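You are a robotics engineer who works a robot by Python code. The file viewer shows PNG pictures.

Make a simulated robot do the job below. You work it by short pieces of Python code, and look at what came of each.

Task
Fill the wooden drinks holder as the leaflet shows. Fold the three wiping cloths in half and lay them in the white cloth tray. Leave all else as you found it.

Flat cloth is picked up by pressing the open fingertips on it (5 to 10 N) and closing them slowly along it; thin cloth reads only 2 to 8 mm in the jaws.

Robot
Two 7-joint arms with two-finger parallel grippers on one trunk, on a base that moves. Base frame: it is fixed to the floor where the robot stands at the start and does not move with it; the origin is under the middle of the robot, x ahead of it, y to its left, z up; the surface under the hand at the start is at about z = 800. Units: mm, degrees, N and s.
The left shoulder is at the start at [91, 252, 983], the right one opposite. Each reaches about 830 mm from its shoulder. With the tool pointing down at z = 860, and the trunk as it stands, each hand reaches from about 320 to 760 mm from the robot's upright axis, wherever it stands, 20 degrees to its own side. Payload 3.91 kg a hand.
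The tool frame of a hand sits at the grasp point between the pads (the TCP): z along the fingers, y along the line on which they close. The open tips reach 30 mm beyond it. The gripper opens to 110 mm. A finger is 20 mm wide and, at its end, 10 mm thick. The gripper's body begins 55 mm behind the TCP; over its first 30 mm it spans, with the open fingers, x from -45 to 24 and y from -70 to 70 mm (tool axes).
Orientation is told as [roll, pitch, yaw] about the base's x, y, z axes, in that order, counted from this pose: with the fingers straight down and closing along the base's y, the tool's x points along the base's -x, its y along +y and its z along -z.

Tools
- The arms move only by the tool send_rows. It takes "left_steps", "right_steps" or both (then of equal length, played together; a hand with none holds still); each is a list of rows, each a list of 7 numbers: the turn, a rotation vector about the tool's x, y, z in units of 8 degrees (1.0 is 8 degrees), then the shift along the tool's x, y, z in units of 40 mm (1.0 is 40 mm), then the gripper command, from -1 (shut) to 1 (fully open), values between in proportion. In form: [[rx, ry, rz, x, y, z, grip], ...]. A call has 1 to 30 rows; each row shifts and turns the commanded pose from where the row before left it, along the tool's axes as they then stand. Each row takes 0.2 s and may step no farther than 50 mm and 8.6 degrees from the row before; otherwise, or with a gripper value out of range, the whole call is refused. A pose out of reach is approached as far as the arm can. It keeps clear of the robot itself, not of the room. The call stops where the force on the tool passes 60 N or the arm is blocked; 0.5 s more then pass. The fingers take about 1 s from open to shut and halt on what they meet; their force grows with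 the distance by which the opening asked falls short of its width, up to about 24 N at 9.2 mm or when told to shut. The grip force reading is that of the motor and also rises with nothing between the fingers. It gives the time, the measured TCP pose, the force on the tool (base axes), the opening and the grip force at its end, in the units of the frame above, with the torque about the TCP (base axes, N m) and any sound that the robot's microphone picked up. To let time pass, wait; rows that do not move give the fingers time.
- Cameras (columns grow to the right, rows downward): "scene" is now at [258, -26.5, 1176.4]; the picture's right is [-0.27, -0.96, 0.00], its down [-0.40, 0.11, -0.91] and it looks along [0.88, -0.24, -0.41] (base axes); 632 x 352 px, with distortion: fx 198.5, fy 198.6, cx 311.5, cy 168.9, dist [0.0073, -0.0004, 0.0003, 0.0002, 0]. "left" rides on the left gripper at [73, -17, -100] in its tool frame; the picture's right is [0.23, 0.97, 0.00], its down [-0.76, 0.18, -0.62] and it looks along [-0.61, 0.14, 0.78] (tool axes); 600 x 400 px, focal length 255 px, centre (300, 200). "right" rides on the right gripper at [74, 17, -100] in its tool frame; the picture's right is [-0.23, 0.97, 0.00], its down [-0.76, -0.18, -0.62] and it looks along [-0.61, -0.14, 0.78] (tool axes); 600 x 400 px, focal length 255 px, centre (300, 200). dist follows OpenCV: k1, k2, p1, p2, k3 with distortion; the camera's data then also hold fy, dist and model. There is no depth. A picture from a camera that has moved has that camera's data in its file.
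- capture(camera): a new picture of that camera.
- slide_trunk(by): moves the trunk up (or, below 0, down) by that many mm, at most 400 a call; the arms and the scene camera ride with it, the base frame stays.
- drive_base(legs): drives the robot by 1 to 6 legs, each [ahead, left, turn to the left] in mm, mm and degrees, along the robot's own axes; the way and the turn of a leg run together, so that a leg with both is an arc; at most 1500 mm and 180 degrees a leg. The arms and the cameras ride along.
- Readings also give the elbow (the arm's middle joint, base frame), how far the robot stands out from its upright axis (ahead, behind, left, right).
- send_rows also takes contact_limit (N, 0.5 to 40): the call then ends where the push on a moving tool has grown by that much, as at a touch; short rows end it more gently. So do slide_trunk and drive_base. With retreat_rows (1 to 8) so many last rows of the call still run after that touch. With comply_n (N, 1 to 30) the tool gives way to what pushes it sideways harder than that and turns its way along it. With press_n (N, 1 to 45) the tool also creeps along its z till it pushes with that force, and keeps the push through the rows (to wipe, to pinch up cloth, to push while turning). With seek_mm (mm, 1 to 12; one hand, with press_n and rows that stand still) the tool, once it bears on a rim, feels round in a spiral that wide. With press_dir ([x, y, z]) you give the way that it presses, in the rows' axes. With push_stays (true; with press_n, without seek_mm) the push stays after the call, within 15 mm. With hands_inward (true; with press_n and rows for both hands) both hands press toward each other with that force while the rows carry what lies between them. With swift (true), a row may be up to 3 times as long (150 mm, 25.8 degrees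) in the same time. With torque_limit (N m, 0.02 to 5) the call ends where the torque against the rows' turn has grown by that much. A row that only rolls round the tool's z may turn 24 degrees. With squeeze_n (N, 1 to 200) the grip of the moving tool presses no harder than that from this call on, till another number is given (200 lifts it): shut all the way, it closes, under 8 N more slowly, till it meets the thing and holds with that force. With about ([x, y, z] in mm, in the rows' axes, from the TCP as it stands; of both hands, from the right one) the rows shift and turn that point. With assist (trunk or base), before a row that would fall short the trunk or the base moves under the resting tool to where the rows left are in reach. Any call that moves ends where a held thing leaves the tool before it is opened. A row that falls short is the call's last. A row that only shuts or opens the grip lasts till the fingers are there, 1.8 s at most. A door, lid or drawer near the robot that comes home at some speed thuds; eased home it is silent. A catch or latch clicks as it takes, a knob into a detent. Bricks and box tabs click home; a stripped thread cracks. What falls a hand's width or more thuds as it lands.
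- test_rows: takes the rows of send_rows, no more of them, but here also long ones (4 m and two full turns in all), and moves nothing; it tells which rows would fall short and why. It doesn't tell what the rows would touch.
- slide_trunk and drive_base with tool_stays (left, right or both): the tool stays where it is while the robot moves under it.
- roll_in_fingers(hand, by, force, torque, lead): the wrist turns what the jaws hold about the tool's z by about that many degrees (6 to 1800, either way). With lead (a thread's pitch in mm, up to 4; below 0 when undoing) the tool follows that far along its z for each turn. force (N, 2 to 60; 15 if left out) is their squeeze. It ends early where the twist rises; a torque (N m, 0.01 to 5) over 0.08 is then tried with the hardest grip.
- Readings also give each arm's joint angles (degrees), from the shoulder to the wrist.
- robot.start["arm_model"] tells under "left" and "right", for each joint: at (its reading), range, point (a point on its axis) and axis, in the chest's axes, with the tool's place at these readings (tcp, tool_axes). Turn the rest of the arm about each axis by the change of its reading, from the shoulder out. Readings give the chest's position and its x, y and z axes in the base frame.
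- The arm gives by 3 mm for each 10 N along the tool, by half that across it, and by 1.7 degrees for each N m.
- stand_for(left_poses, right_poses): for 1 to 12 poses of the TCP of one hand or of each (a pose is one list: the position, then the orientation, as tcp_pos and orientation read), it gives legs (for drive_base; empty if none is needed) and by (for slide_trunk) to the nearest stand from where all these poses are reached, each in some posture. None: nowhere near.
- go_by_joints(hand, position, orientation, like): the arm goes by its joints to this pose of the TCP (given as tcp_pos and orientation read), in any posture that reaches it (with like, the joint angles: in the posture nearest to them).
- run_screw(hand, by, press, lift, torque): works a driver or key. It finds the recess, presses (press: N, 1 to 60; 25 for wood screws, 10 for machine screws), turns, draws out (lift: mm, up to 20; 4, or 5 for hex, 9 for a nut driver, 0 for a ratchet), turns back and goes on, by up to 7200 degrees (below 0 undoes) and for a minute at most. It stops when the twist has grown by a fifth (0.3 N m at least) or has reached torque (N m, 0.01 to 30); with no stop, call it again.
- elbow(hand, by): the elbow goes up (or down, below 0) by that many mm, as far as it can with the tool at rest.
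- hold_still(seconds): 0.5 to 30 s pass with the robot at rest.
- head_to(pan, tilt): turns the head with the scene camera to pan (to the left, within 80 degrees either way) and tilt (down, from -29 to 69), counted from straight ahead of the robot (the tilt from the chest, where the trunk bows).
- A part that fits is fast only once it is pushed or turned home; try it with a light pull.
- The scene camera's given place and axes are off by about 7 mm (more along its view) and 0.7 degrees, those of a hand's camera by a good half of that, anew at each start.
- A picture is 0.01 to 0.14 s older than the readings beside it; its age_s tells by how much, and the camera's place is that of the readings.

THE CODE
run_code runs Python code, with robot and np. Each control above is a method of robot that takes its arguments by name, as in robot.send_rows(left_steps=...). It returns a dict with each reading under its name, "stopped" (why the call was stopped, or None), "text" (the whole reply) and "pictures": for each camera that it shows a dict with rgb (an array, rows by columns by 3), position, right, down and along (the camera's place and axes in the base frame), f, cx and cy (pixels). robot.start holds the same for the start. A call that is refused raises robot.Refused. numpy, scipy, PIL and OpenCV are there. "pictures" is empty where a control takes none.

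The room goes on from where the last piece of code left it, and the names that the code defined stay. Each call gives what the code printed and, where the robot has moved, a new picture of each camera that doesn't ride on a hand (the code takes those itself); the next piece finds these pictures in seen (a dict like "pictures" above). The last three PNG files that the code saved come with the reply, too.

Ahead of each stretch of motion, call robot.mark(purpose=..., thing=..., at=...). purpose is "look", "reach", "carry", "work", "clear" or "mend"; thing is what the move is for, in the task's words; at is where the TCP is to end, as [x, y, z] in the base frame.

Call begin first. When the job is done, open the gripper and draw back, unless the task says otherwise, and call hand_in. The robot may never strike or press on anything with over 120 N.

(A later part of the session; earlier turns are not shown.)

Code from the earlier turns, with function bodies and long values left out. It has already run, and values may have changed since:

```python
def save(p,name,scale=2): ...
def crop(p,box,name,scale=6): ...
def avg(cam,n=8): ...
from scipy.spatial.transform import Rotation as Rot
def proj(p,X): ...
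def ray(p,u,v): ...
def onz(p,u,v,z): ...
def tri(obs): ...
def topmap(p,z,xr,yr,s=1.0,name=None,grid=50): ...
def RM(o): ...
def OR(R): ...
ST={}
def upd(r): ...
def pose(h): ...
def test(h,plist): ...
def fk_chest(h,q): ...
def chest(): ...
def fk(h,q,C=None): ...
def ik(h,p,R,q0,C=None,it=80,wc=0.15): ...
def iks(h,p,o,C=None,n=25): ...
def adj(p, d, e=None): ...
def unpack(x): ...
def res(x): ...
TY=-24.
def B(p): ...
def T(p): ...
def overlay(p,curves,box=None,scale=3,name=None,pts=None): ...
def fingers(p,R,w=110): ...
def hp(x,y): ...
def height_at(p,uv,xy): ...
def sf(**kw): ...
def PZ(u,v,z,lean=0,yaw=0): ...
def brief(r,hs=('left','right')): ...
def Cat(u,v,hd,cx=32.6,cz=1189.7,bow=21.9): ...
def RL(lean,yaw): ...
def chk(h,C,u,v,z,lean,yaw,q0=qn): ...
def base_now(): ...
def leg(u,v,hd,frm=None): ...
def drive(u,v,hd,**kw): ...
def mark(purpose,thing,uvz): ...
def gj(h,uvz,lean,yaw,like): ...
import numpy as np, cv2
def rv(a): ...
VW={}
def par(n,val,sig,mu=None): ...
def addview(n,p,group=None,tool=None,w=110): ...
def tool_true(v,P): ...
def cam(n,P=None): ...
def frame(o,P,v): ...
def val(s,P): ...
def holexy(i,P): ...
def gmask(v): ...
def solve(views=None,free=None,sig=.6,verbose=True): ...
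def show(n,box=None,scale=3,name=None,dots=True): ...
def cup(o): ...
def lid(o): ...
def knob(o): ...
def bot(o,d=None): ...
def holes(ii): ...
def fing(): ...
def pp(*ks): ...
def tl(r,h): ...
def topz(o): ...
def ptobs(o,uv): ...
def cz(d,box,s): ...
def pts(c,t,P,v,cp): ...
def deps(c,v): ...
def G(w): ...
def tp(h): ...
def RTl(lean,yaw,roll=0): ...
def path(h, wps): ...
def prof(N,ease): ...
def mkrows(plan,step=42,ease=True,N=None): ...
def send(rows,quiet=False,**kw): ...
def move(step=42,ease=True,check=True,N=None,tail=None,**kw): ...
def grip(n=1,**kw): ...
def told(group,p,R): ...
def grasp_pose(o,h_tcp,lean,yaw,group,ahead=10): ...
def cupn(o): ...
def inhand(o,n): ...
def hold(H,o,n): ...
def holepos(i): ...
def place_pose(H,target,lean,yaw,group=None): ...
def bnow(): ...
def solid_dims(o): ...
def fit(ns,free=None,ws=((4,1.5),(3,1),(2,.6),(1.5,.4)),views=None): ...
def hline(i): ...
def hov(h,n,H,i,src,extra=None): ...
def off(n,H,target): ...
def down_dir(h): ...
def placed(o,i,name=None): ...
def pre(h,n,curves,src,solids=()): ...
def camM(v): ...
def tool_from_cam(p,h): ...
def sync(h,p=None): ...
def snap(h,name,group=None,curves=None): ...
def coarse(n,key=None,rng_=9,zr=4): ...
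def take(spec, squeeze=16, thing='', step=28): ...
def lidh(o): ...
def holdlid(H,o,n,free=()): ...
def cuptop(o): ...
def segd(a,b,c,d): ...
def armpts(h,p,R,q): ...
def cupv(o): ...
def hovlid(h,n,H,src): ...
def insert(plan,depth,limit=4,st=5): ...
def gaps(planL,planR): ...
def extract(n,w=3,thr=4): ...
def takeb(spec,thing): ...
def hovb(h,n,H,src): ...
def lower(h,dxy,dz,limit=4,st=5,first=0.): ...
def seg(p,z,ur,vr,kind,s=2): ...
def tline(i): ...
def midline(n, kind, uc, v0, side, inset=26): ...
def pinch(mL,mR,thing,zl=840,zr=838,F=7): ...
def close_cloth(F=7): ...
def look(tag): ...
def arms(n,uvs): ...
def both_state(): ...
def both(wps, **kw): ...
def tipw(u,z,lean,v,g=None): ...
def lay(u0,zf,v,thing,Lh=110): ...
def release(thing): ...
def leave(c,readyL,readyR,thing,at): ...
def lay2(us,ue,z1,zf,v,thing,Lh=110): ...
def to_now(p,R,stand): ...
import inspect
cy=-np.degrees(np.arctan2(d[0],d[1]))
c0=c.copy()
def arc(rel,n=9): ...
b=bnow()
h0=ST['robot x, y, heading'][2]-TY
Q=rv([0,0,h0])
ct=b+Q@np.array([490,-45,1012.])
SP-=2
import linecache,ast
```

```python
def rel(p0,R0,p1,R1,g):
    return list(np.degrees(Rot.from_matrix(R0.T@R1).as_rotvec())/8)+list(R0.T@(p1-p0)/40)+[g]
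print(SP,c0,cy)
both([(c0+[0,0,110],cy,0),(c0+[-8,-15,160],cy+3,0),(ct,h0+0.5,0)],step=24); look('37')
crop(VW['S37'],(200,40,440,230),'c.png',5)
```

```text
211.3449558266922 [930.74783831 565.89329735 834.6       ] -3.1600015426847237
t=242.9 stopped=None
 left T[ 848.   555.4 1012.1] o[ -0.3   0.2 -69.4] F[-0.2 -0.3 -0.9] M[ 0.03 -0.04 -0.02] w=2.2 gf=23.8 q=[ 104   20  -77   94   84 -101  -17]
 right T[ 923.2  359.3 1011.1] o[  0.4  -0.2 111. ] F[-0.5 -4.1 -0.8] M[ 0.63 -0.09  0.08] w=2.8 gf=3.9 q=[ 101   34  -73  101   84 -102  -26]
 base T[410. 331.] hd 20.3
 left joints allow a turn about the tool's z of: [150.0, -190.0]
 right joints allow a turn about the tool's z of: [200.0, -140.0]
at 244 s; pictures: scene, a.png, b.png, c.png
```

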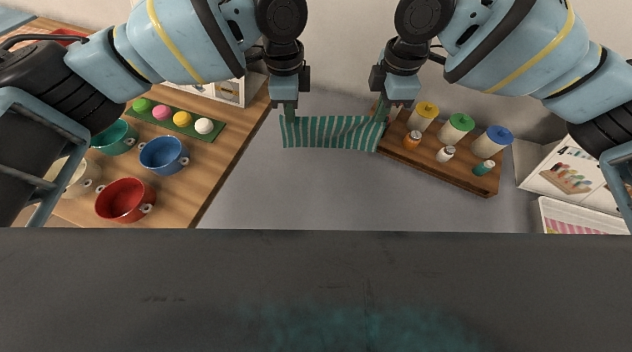

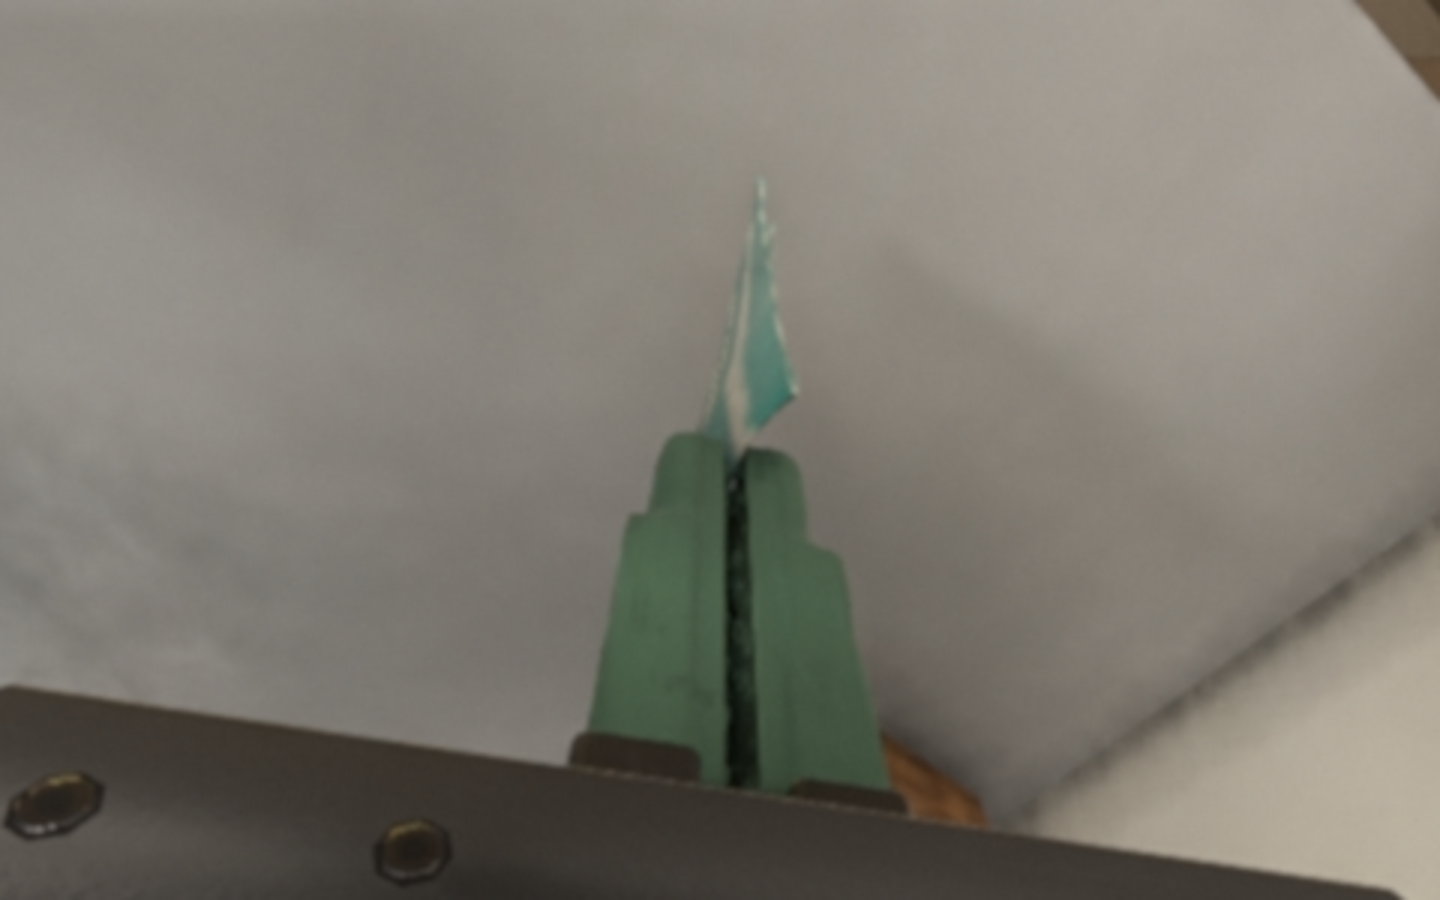

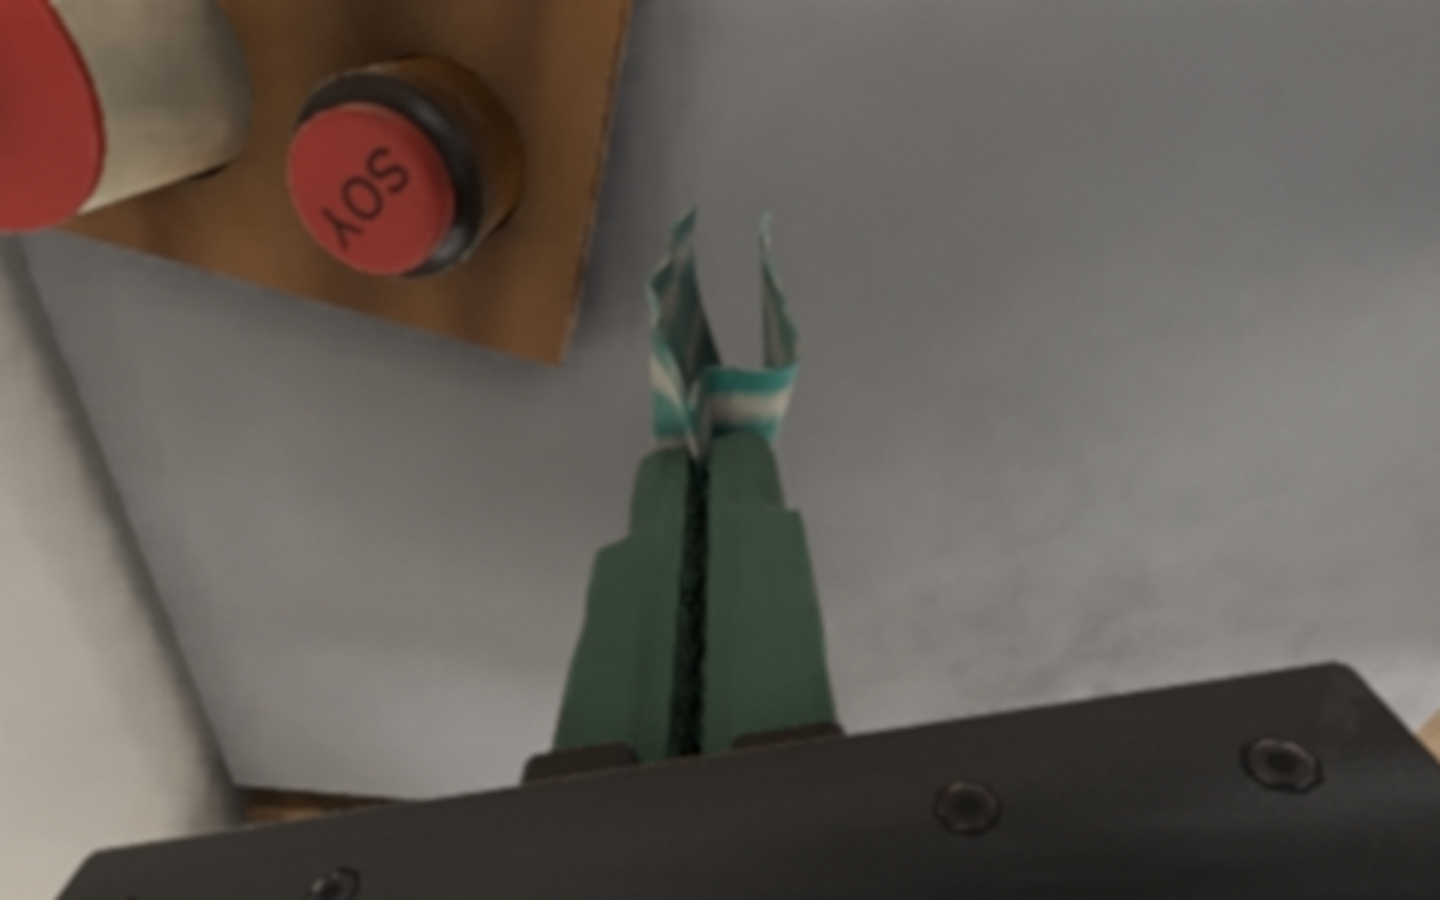

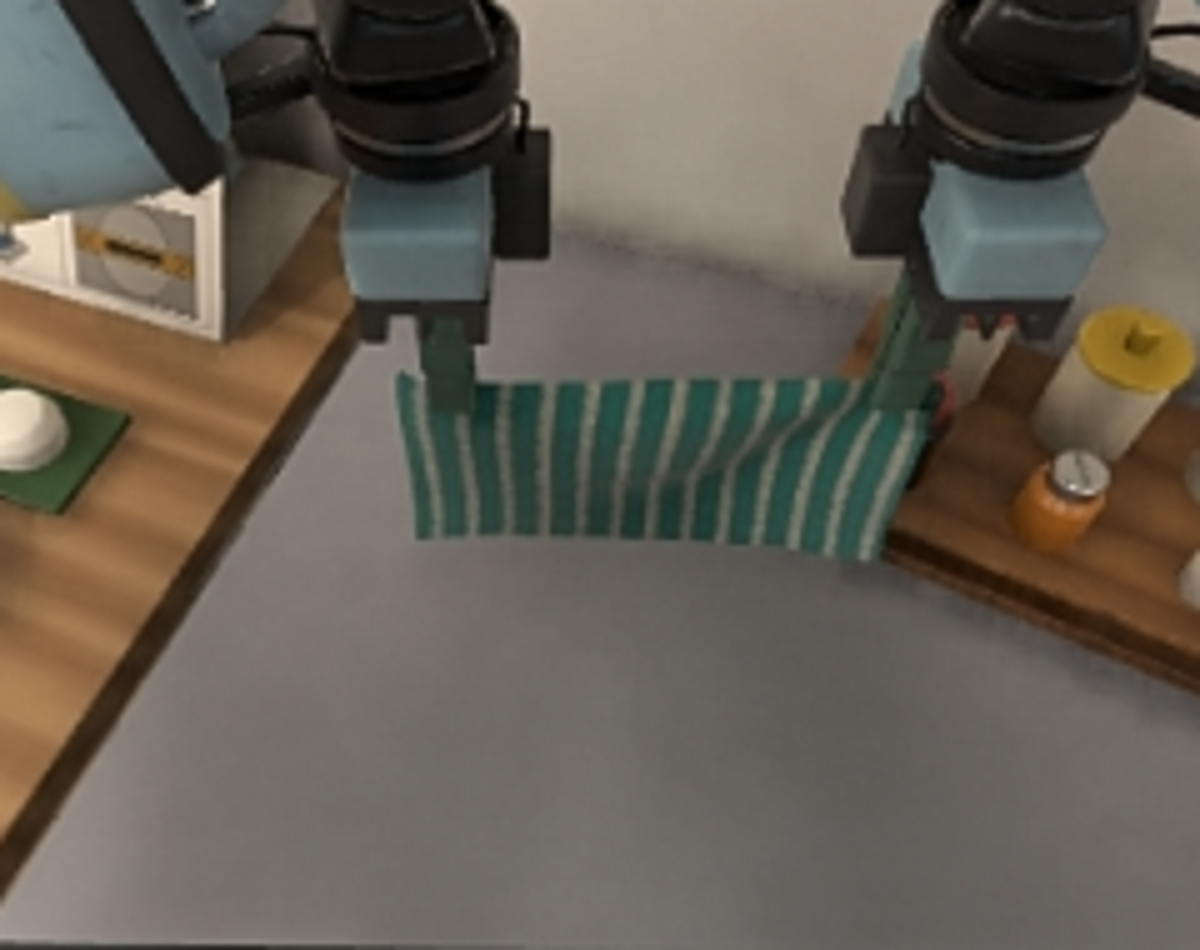

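```python
mark('carry','teal wiping cloth into the cloth tray',[815,-145,1012])
r=drive(325,-205,0); look('38'); print(both_state()[:2])
topmap(cam('S38'),812,(620,980),(-440,-80),3,'c.png',25)
```

```text
t=248.7 stopped=None
 left T[ 802.4 -152.1 1012.4] o[ -0.3   0.3 -90.5] F[-0.4  0.1 -1.3] M[-0.02 -0.03  0.03] w=2.2 gf=23.9 q=[ 104   20  -77   94   84 -101  -17]
 right T[ 801.9 -362.  1011.4] o[ 0.3 -0.3 89.7] F[-2.4 -3.7 -0.5] M[ 0.55 -0.39  0.1 ] w=2.8 gf=3.9 q=[ 101   34  -73  101   84 -102  -26]
 base T[ 312. -199.] hd -0.8
(array([ 802.92685326, -255.77913119, 1011.57825892]), array([5.32560979e-02, 2.11254256e+02, 9.72085442e-01]))
at 250 s; pictures: scene, a.png, b.png, c.png
```

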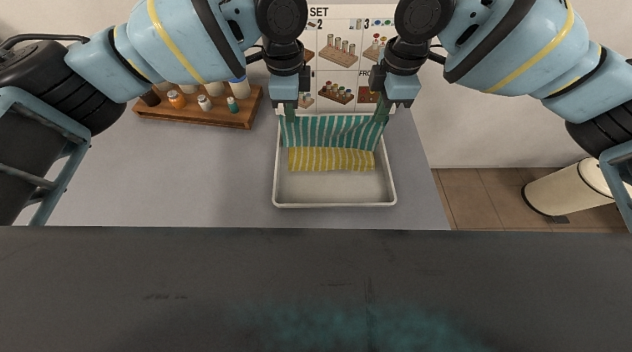

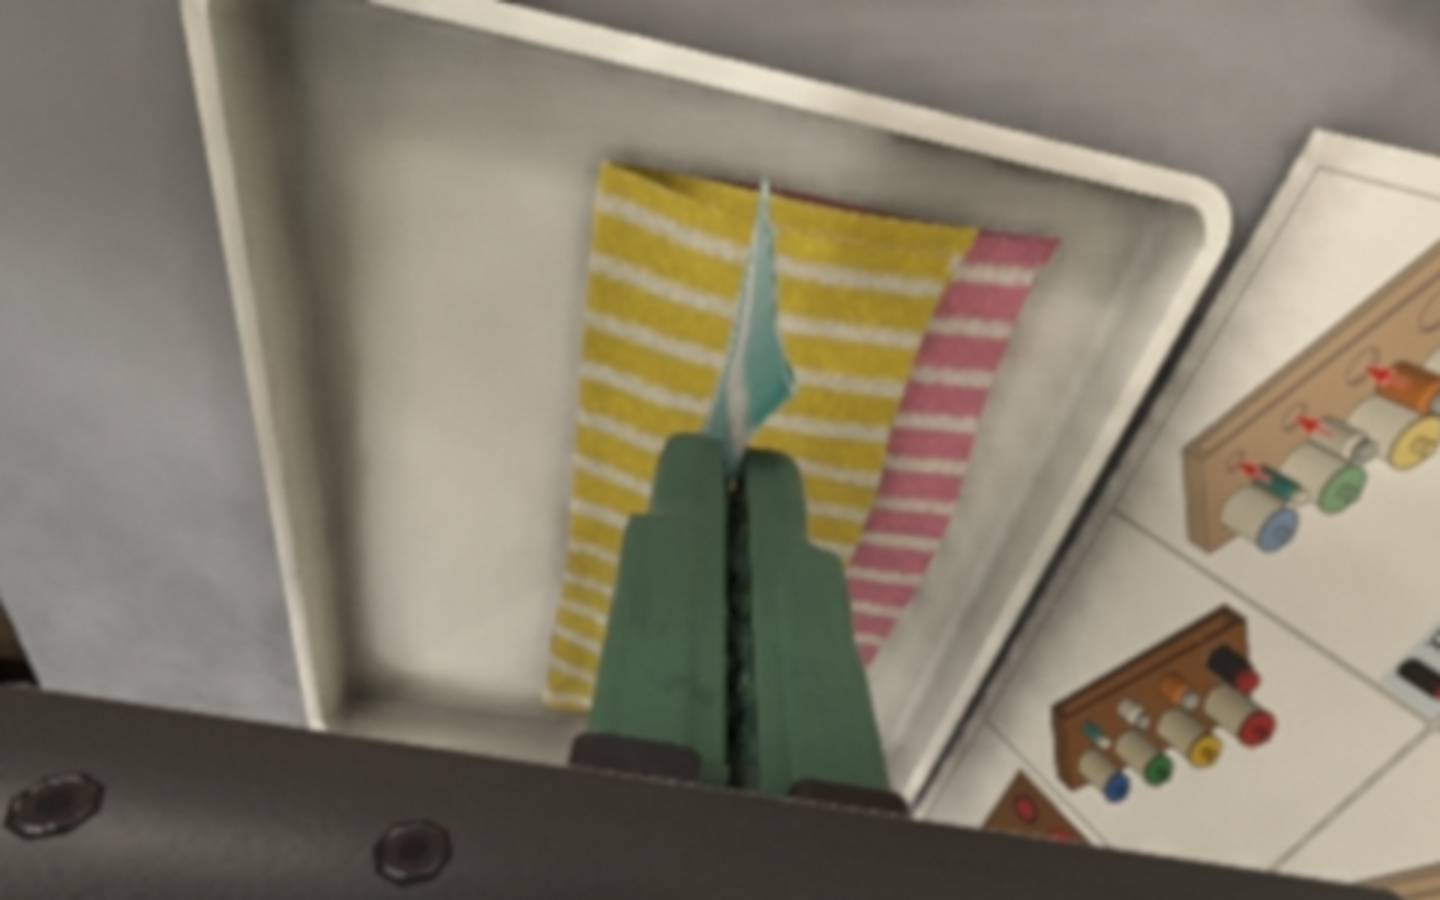

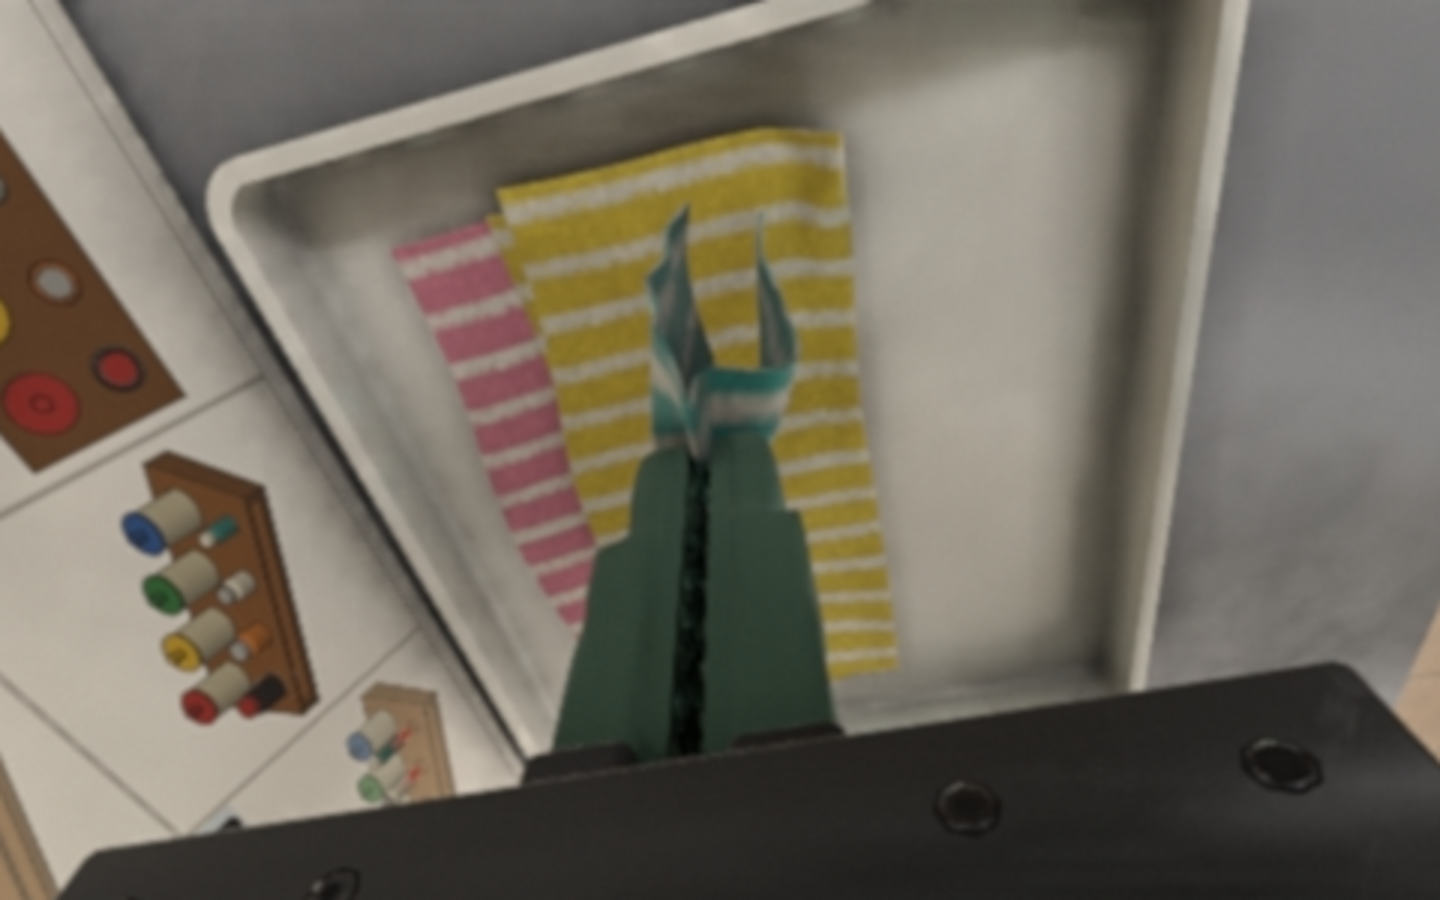

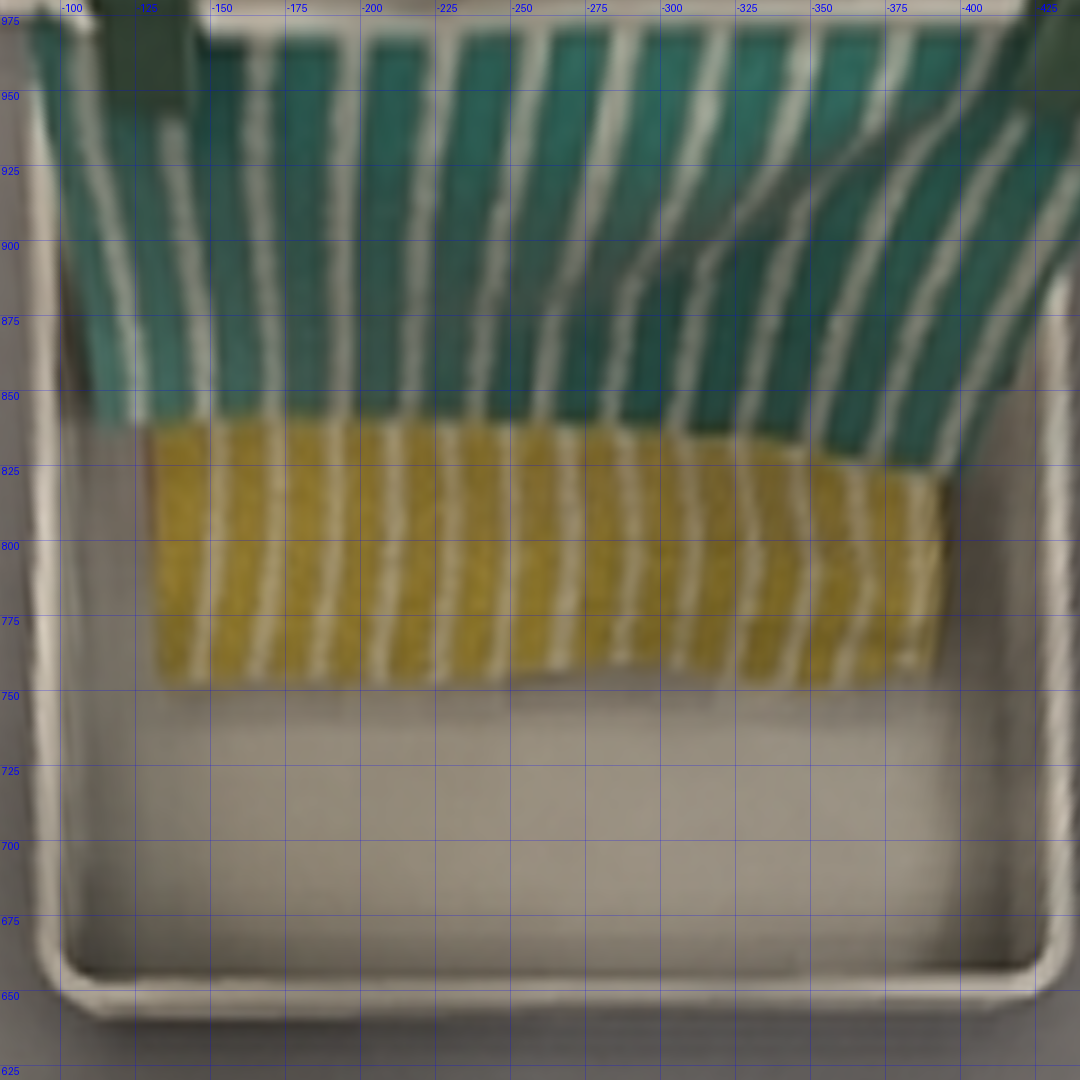

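```python
r=lay2(870,729,818,809,-262,'teal wiping cloth into the cloth tray'); look('39')
crop(VW['S39'],(230,80,440,240),'c.png',6)
```

```text
t=254.0 stopped=None
 left T[ 713.7 -156.6  849. ] o[ 30.    0.  -89.3] F[-0.5 -0.4 -0.4] M[ 0.04 -0.07  0.03] w=2.2 gf=24.4 q=[  88   23 -100  121   32  -93   13]
 right T[ 714.6 -366.8  847.8] o[-30.   -0.3  90.5] F[-3.2 -4.1  1. ] M[ 0.51 -0.42  0.42] w=2.8 gf=4.1 q=[ 78  45 -90 130  27 -85  -4]
 base T[ 312. -199.] hd -0.8
 left joints allow a turn about the tool's z of: [230.0, -230.0]
 right joints allow a turn about the tool's z of: [250.0, -210.0]
at 254 s; pictures: scene, a.png, b.png, c.png
```

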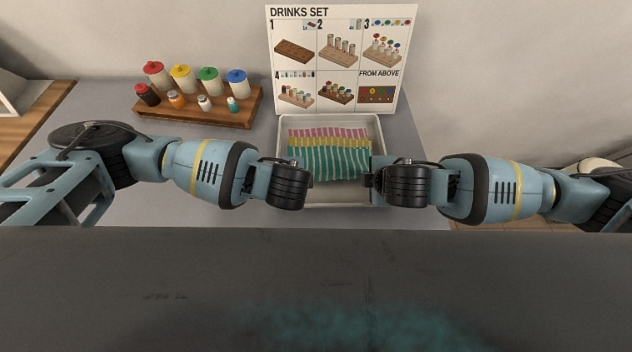

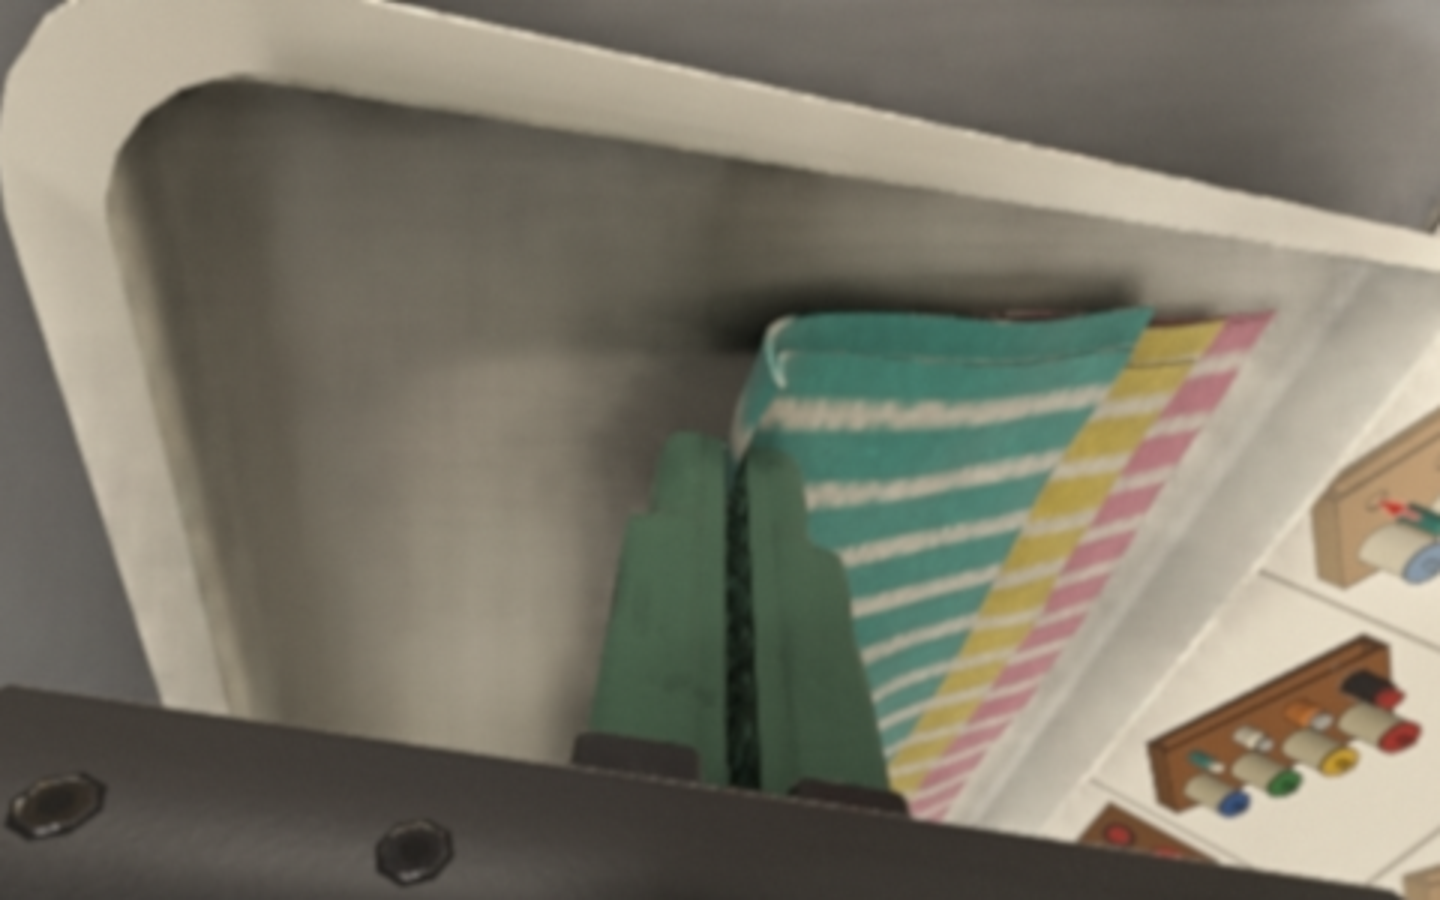

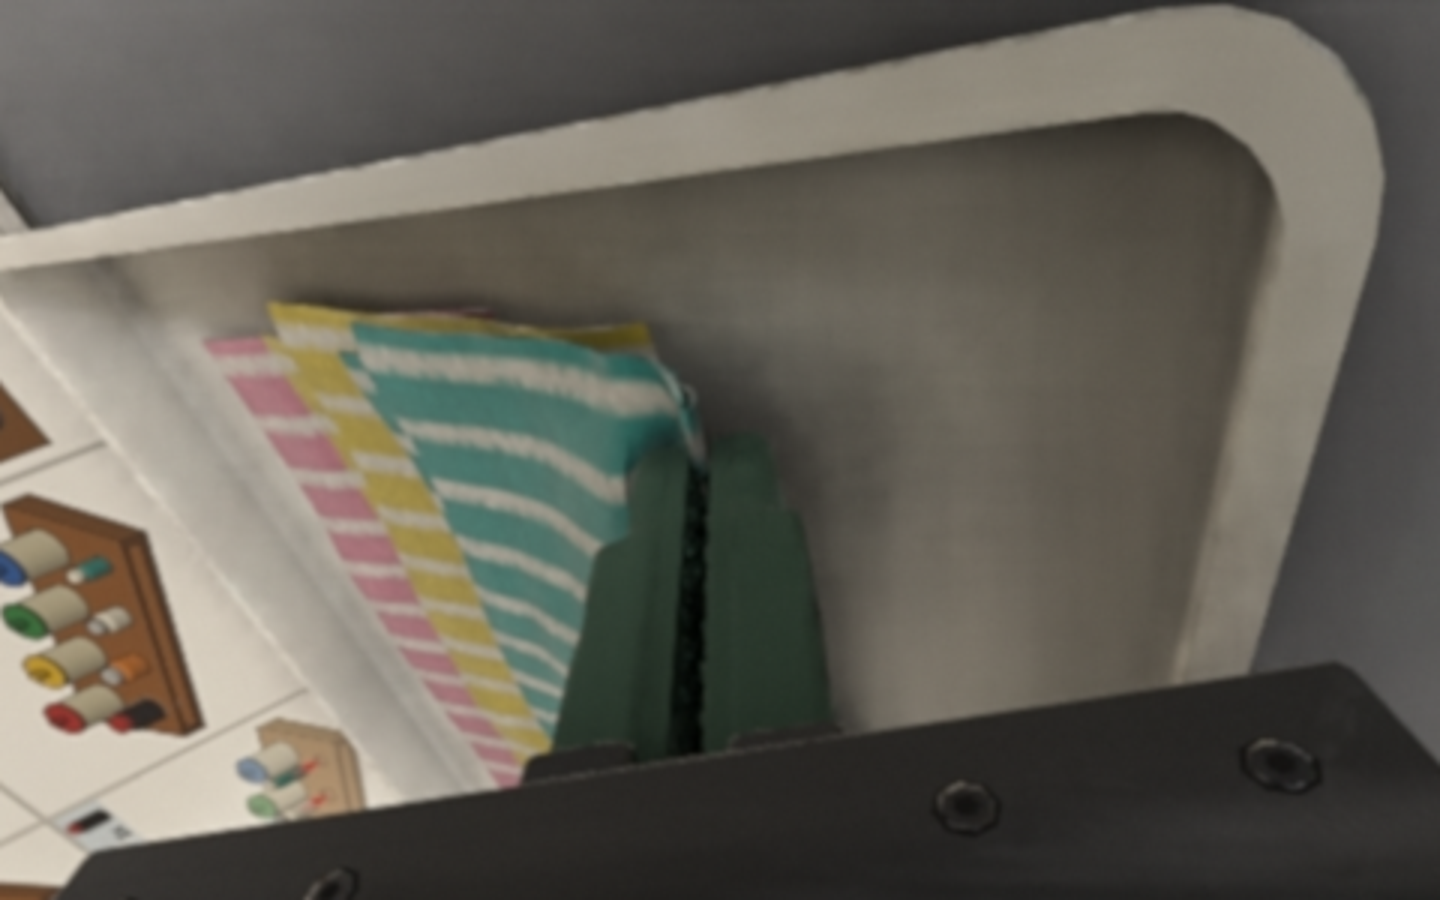

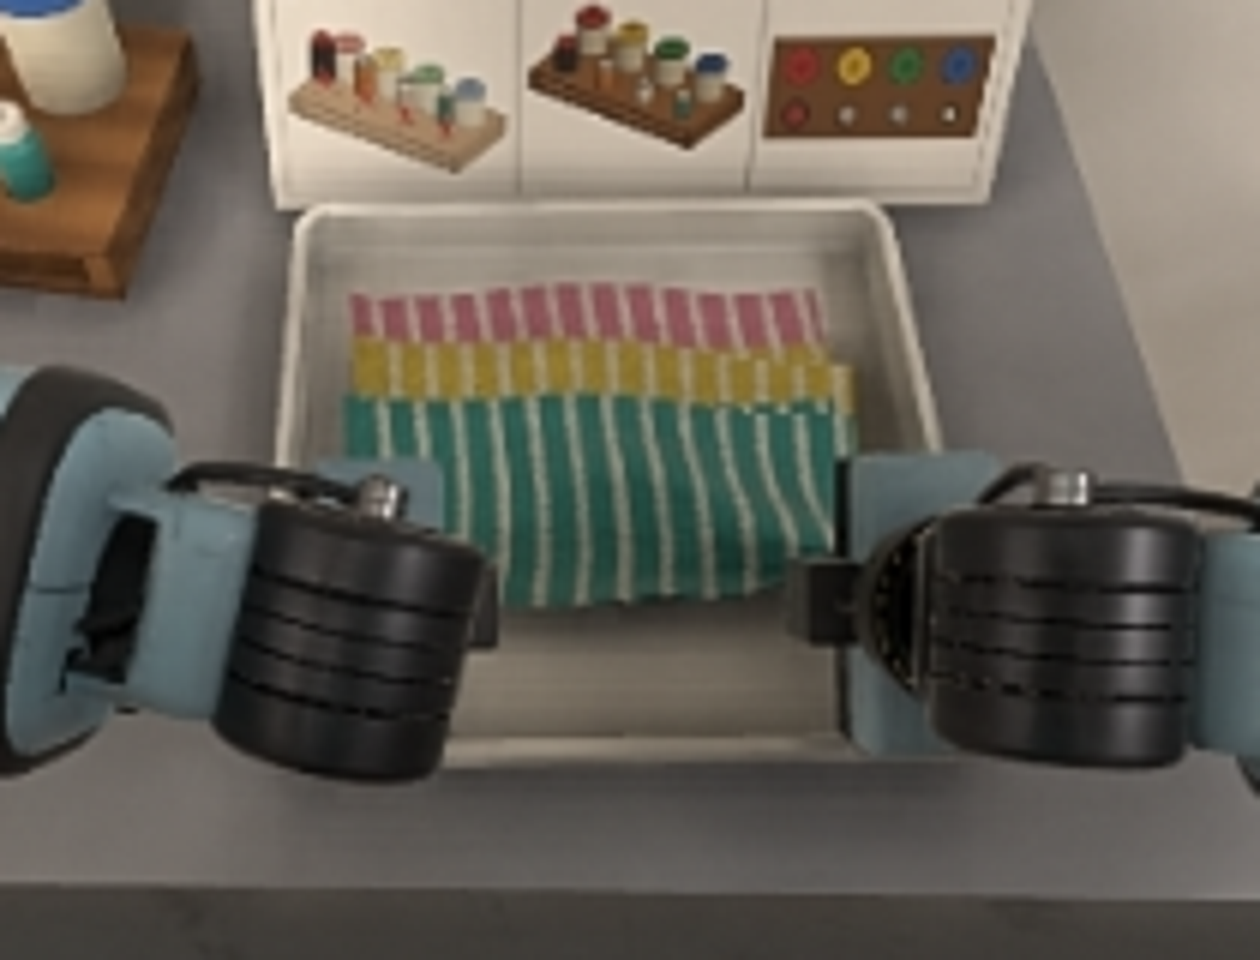

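```python
c=release('teal wiping cloth')
wl,wr=ST['left_gripper_width'],ST['right_gripper_width']; print(wl,wr)
assert 10<wl<20 and 10<wr<20
l,Rl=tp('left'); r_,Rr=tp('right')
move(left=[(l+[-22,0,-1],),(l+[-36,0,18],)],right=[(r_+[-22,0,-1],),(r_+[-36,0,18],)],step=12,ease=False)
l,Rl=tp('left'); r_,Rr=tp('right')
endL=np.array([700,-40,1000.]); endR=np.array([700,-470,1000.])
planL=[(l+[-8,5,55],None,G(20)),(endL,RTl(0,-90),1.0)]; planR=[(r_+[-8,-5,55],None,G(20)),(endR,RTl(0,90),1.0)]
print(gaps(planL,planR))
mark('clear','teal wiping cloth',endL)
move(left=planL,right=planR,step=36); look('40')
topmap(cam('S40'),815,(620,980),(-440,-80),3,'c.png',25)
```

```text
t=254.6 stopped=None
 left T[ 713.8 -156.7  849. ] o[ 29.9   0.  -89.4] F[-0.3 -0.5 -0.2] M[ 0.06 -0.05  0.04] w=14.3 gf=0.1 q=[  88   23 -100  121   32  -93   13]
 right T[ 714.5 -366.8  847.7] o[-30.   -0.3  90.5] F[-3.1 -4.1  0.9] M[ 0.52 -0.4   0.42] w=13.7 gf=0.0 q=[ 78  45 -90 130  27 -85  -4]
 base T[ 312. -199.] hd -0.8
 left_mean force: [-0.58, -0.24, -0.21]
 right_mean force: [-4.52, -2.49, 0.8]
 left joints allow a turn about the tool's z of: [230.0, -230.0]
 right joints allow a turn about the tool's z of: [250.0, -210.0]
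14.3 13.7
t=255.9 stopped=None
 left T[ 676.9 -157.1  866.9] o[ 29.9   0.  -89.4] F[-0.5 -0.1 -0.3] M[ 0.03 -0.07  0.  ] w=14.3 gf=0.1 q=[  87   22  -99  128   32 -100   17]
 right T[ 679.  -367.   864.9] o[-30.   -0.2  90.6] F[-3.2 -4.2  0.5] M[ 0.54 -0.45  0.43] w=13.7 gf=0.0 q=[ 78  46 -91 138  26 -90   0]
 base T[ 312. -199.] hd -0.8
 left joints allow a turn about the tool's z of: [210.0, -230.0]
 right joints allow a turn about the tool's z of: [250.0, -220.0]
[210, 212, 217, 224, 237, 256, 281, 311, 346, 386, 430]
Traceback (most recent call last):
  File "code105", line 11, in <module>
    move(left=planL,right=planR,step=36); look('40')
    ~~~~^^^^^^^^^^^^^^^^^^^^^^^^^^^^^^^^
  File "code21", line 48, in move
    if 'short' in t['text'] and 'row ' in t['text']: raise RuntimeError(t['text'])
                                                     ^^^^^^^^^^^^^^^^^^^^^^^^^^^^^
RuntimeError: right hand would fall short: row 2 (row 2: joint 4 at its end (1 is at the shoulder); short by 4.0 mm and 0.0 degrees; another posture of the arm reaches the last pose; with assist the robot looks for a place from which the rows are in reach)
at 256 s; pictures: scene
```

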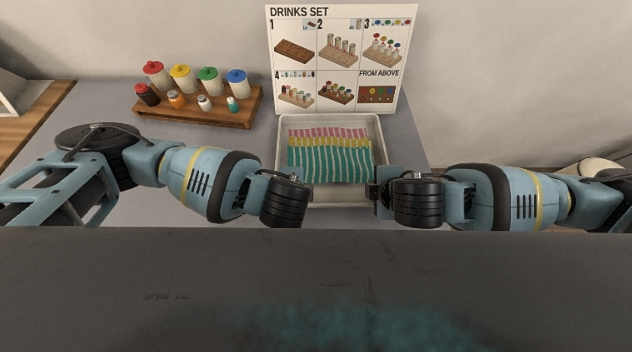

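```python
l,Rl=tp('left'); r_,Rr=tp('right')
endL=np.array([750,-50,1000.]); endR=np.array([750,-470,1000.])
planL=[(l+[16,8,48],rv([0,-17,0])@RTl(0,-90),G(22)),(endL,RTl(0,-90),1.0)]; planR=[(r_+[16,-8,48],rv([0,-17,0])@RTl(0,90),G(22)),(endR,RTl(0,90),1.0)]
print(gaps(planL,planR))
mark('clear','teal wiping cloth',endL)
move(left=planL,right=planR,step=36); look('40')
topmap(cam('S40'),815,(620,980),(-440,-80),3,'c.png',25)
```

```text
[210, 212, 216, 223, 232, 248, 271, 301, 336, 376, 420]
t=258.1 stopped=None
 left T[ 750.6  -50.  1000.4] o[  0.4  -0.1 -90.2] F[-0.4 -0.1 -0.6] M[ 0.02 -0.05  0.01] w=109.5 gf=0.1 q=[  99   39  -74  115   84 -101  -16]
 right T[ 749.9 -469.6 1000.4] o[ 0.1  0.2 89.7] F[-2.3 -3.7 -0.7] M[ 0.52 -0.37  0.09] w=109.8 gf=0.0 q=[  97   54  -71  116   85 -100  -31]
 base T[ 312. -199.] hd -0.8
 left joints allow a turn about the tool's z of: [150.0, -190.0]
 right joints allow a turn about the tool's z of: [200.0, -140.0]
at 258 s; pictures: scene, a.png, b.png, c.png
```

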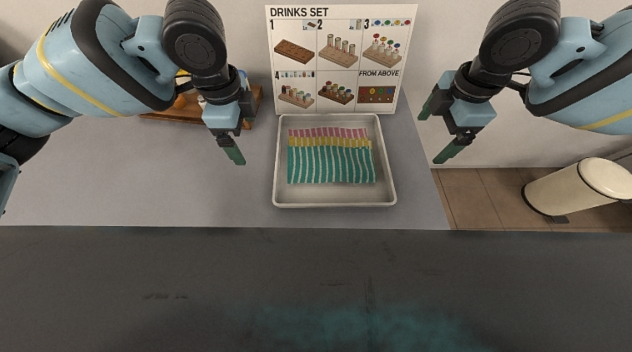

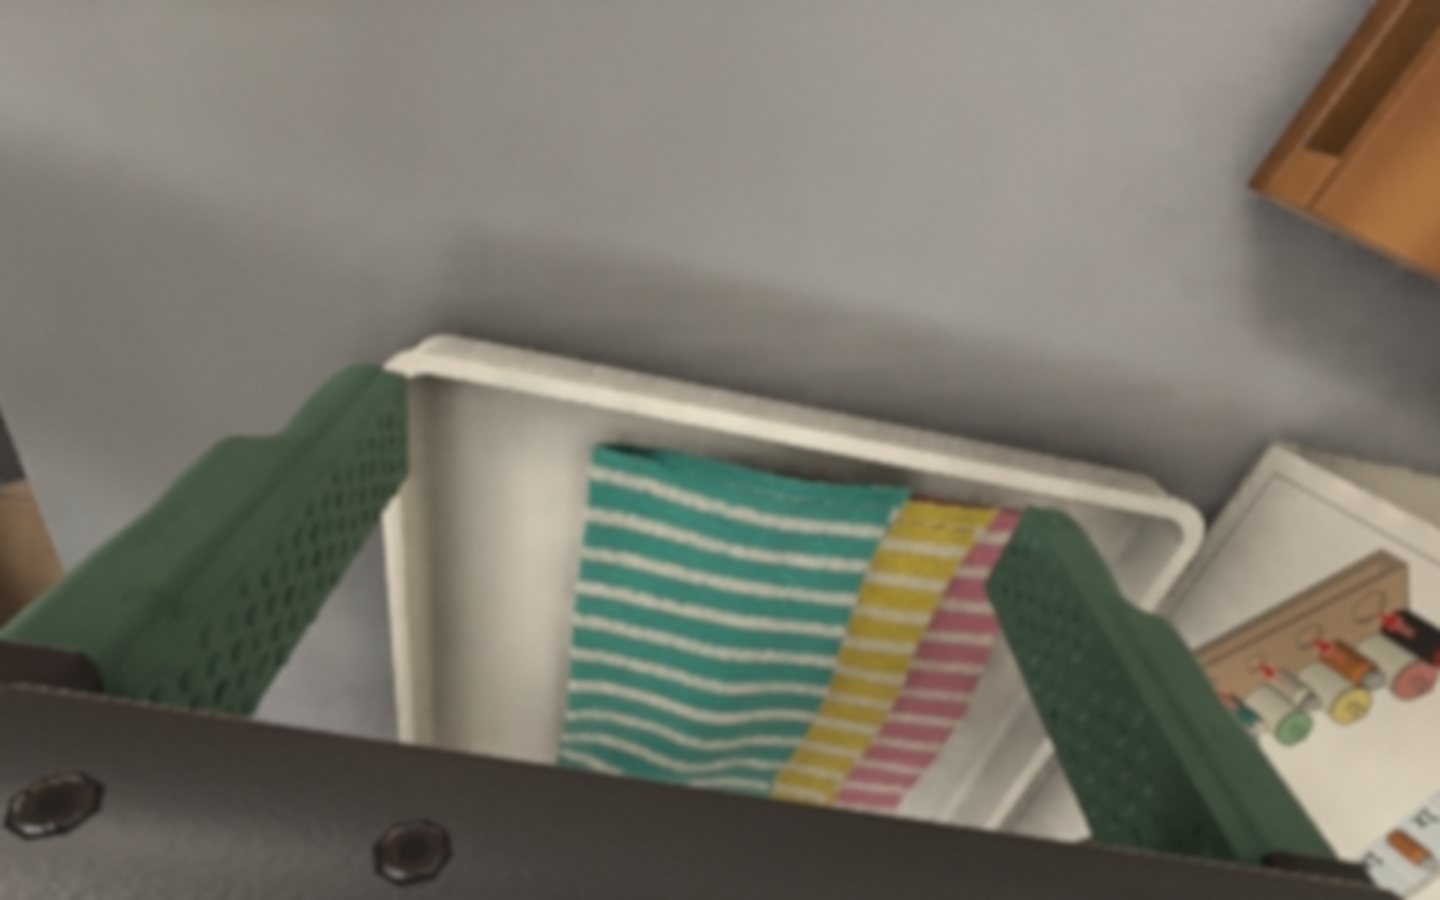

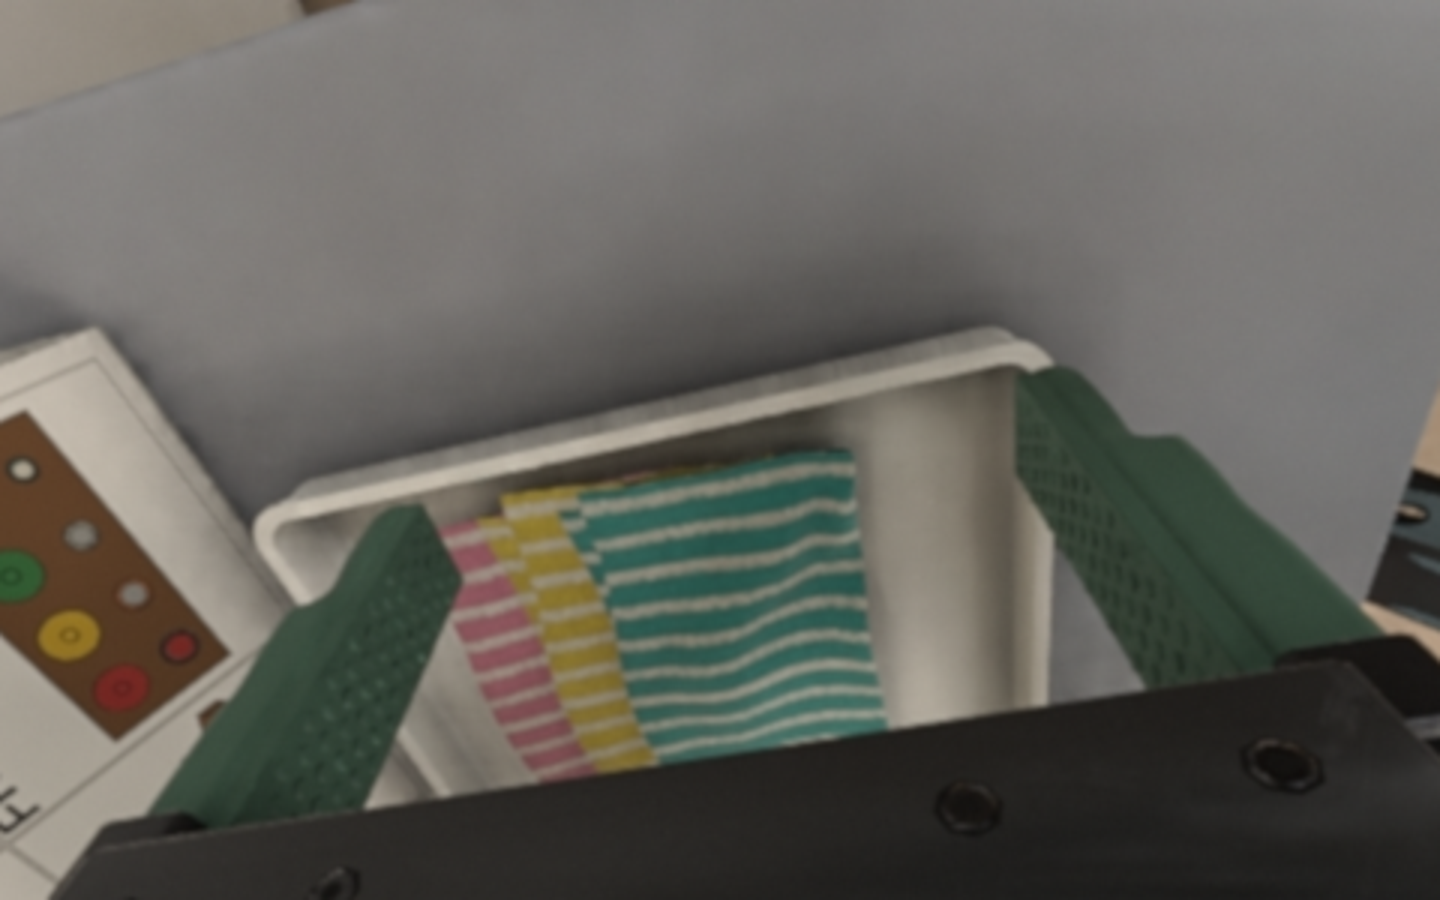

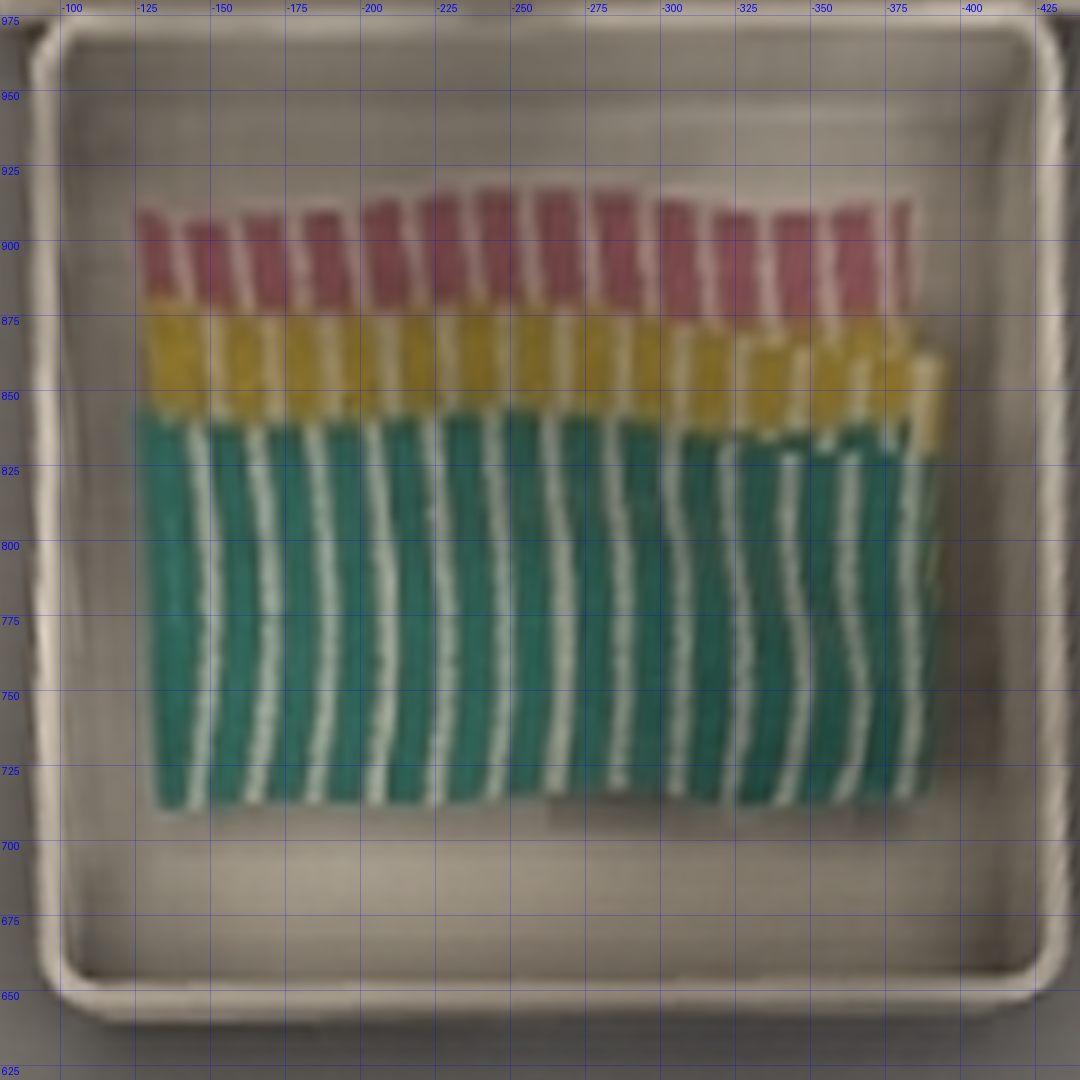

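```python
crop(VW['S39'],(125,0,425,140),'a.png',5)
crop(VW['S39'],(125,50,275,140),'b.png',9)
crop(VW['S39'],(260,0,425,120),'c.png',8)
```

```text
at 258 s; pictures: a.png, b.png, c.png
```

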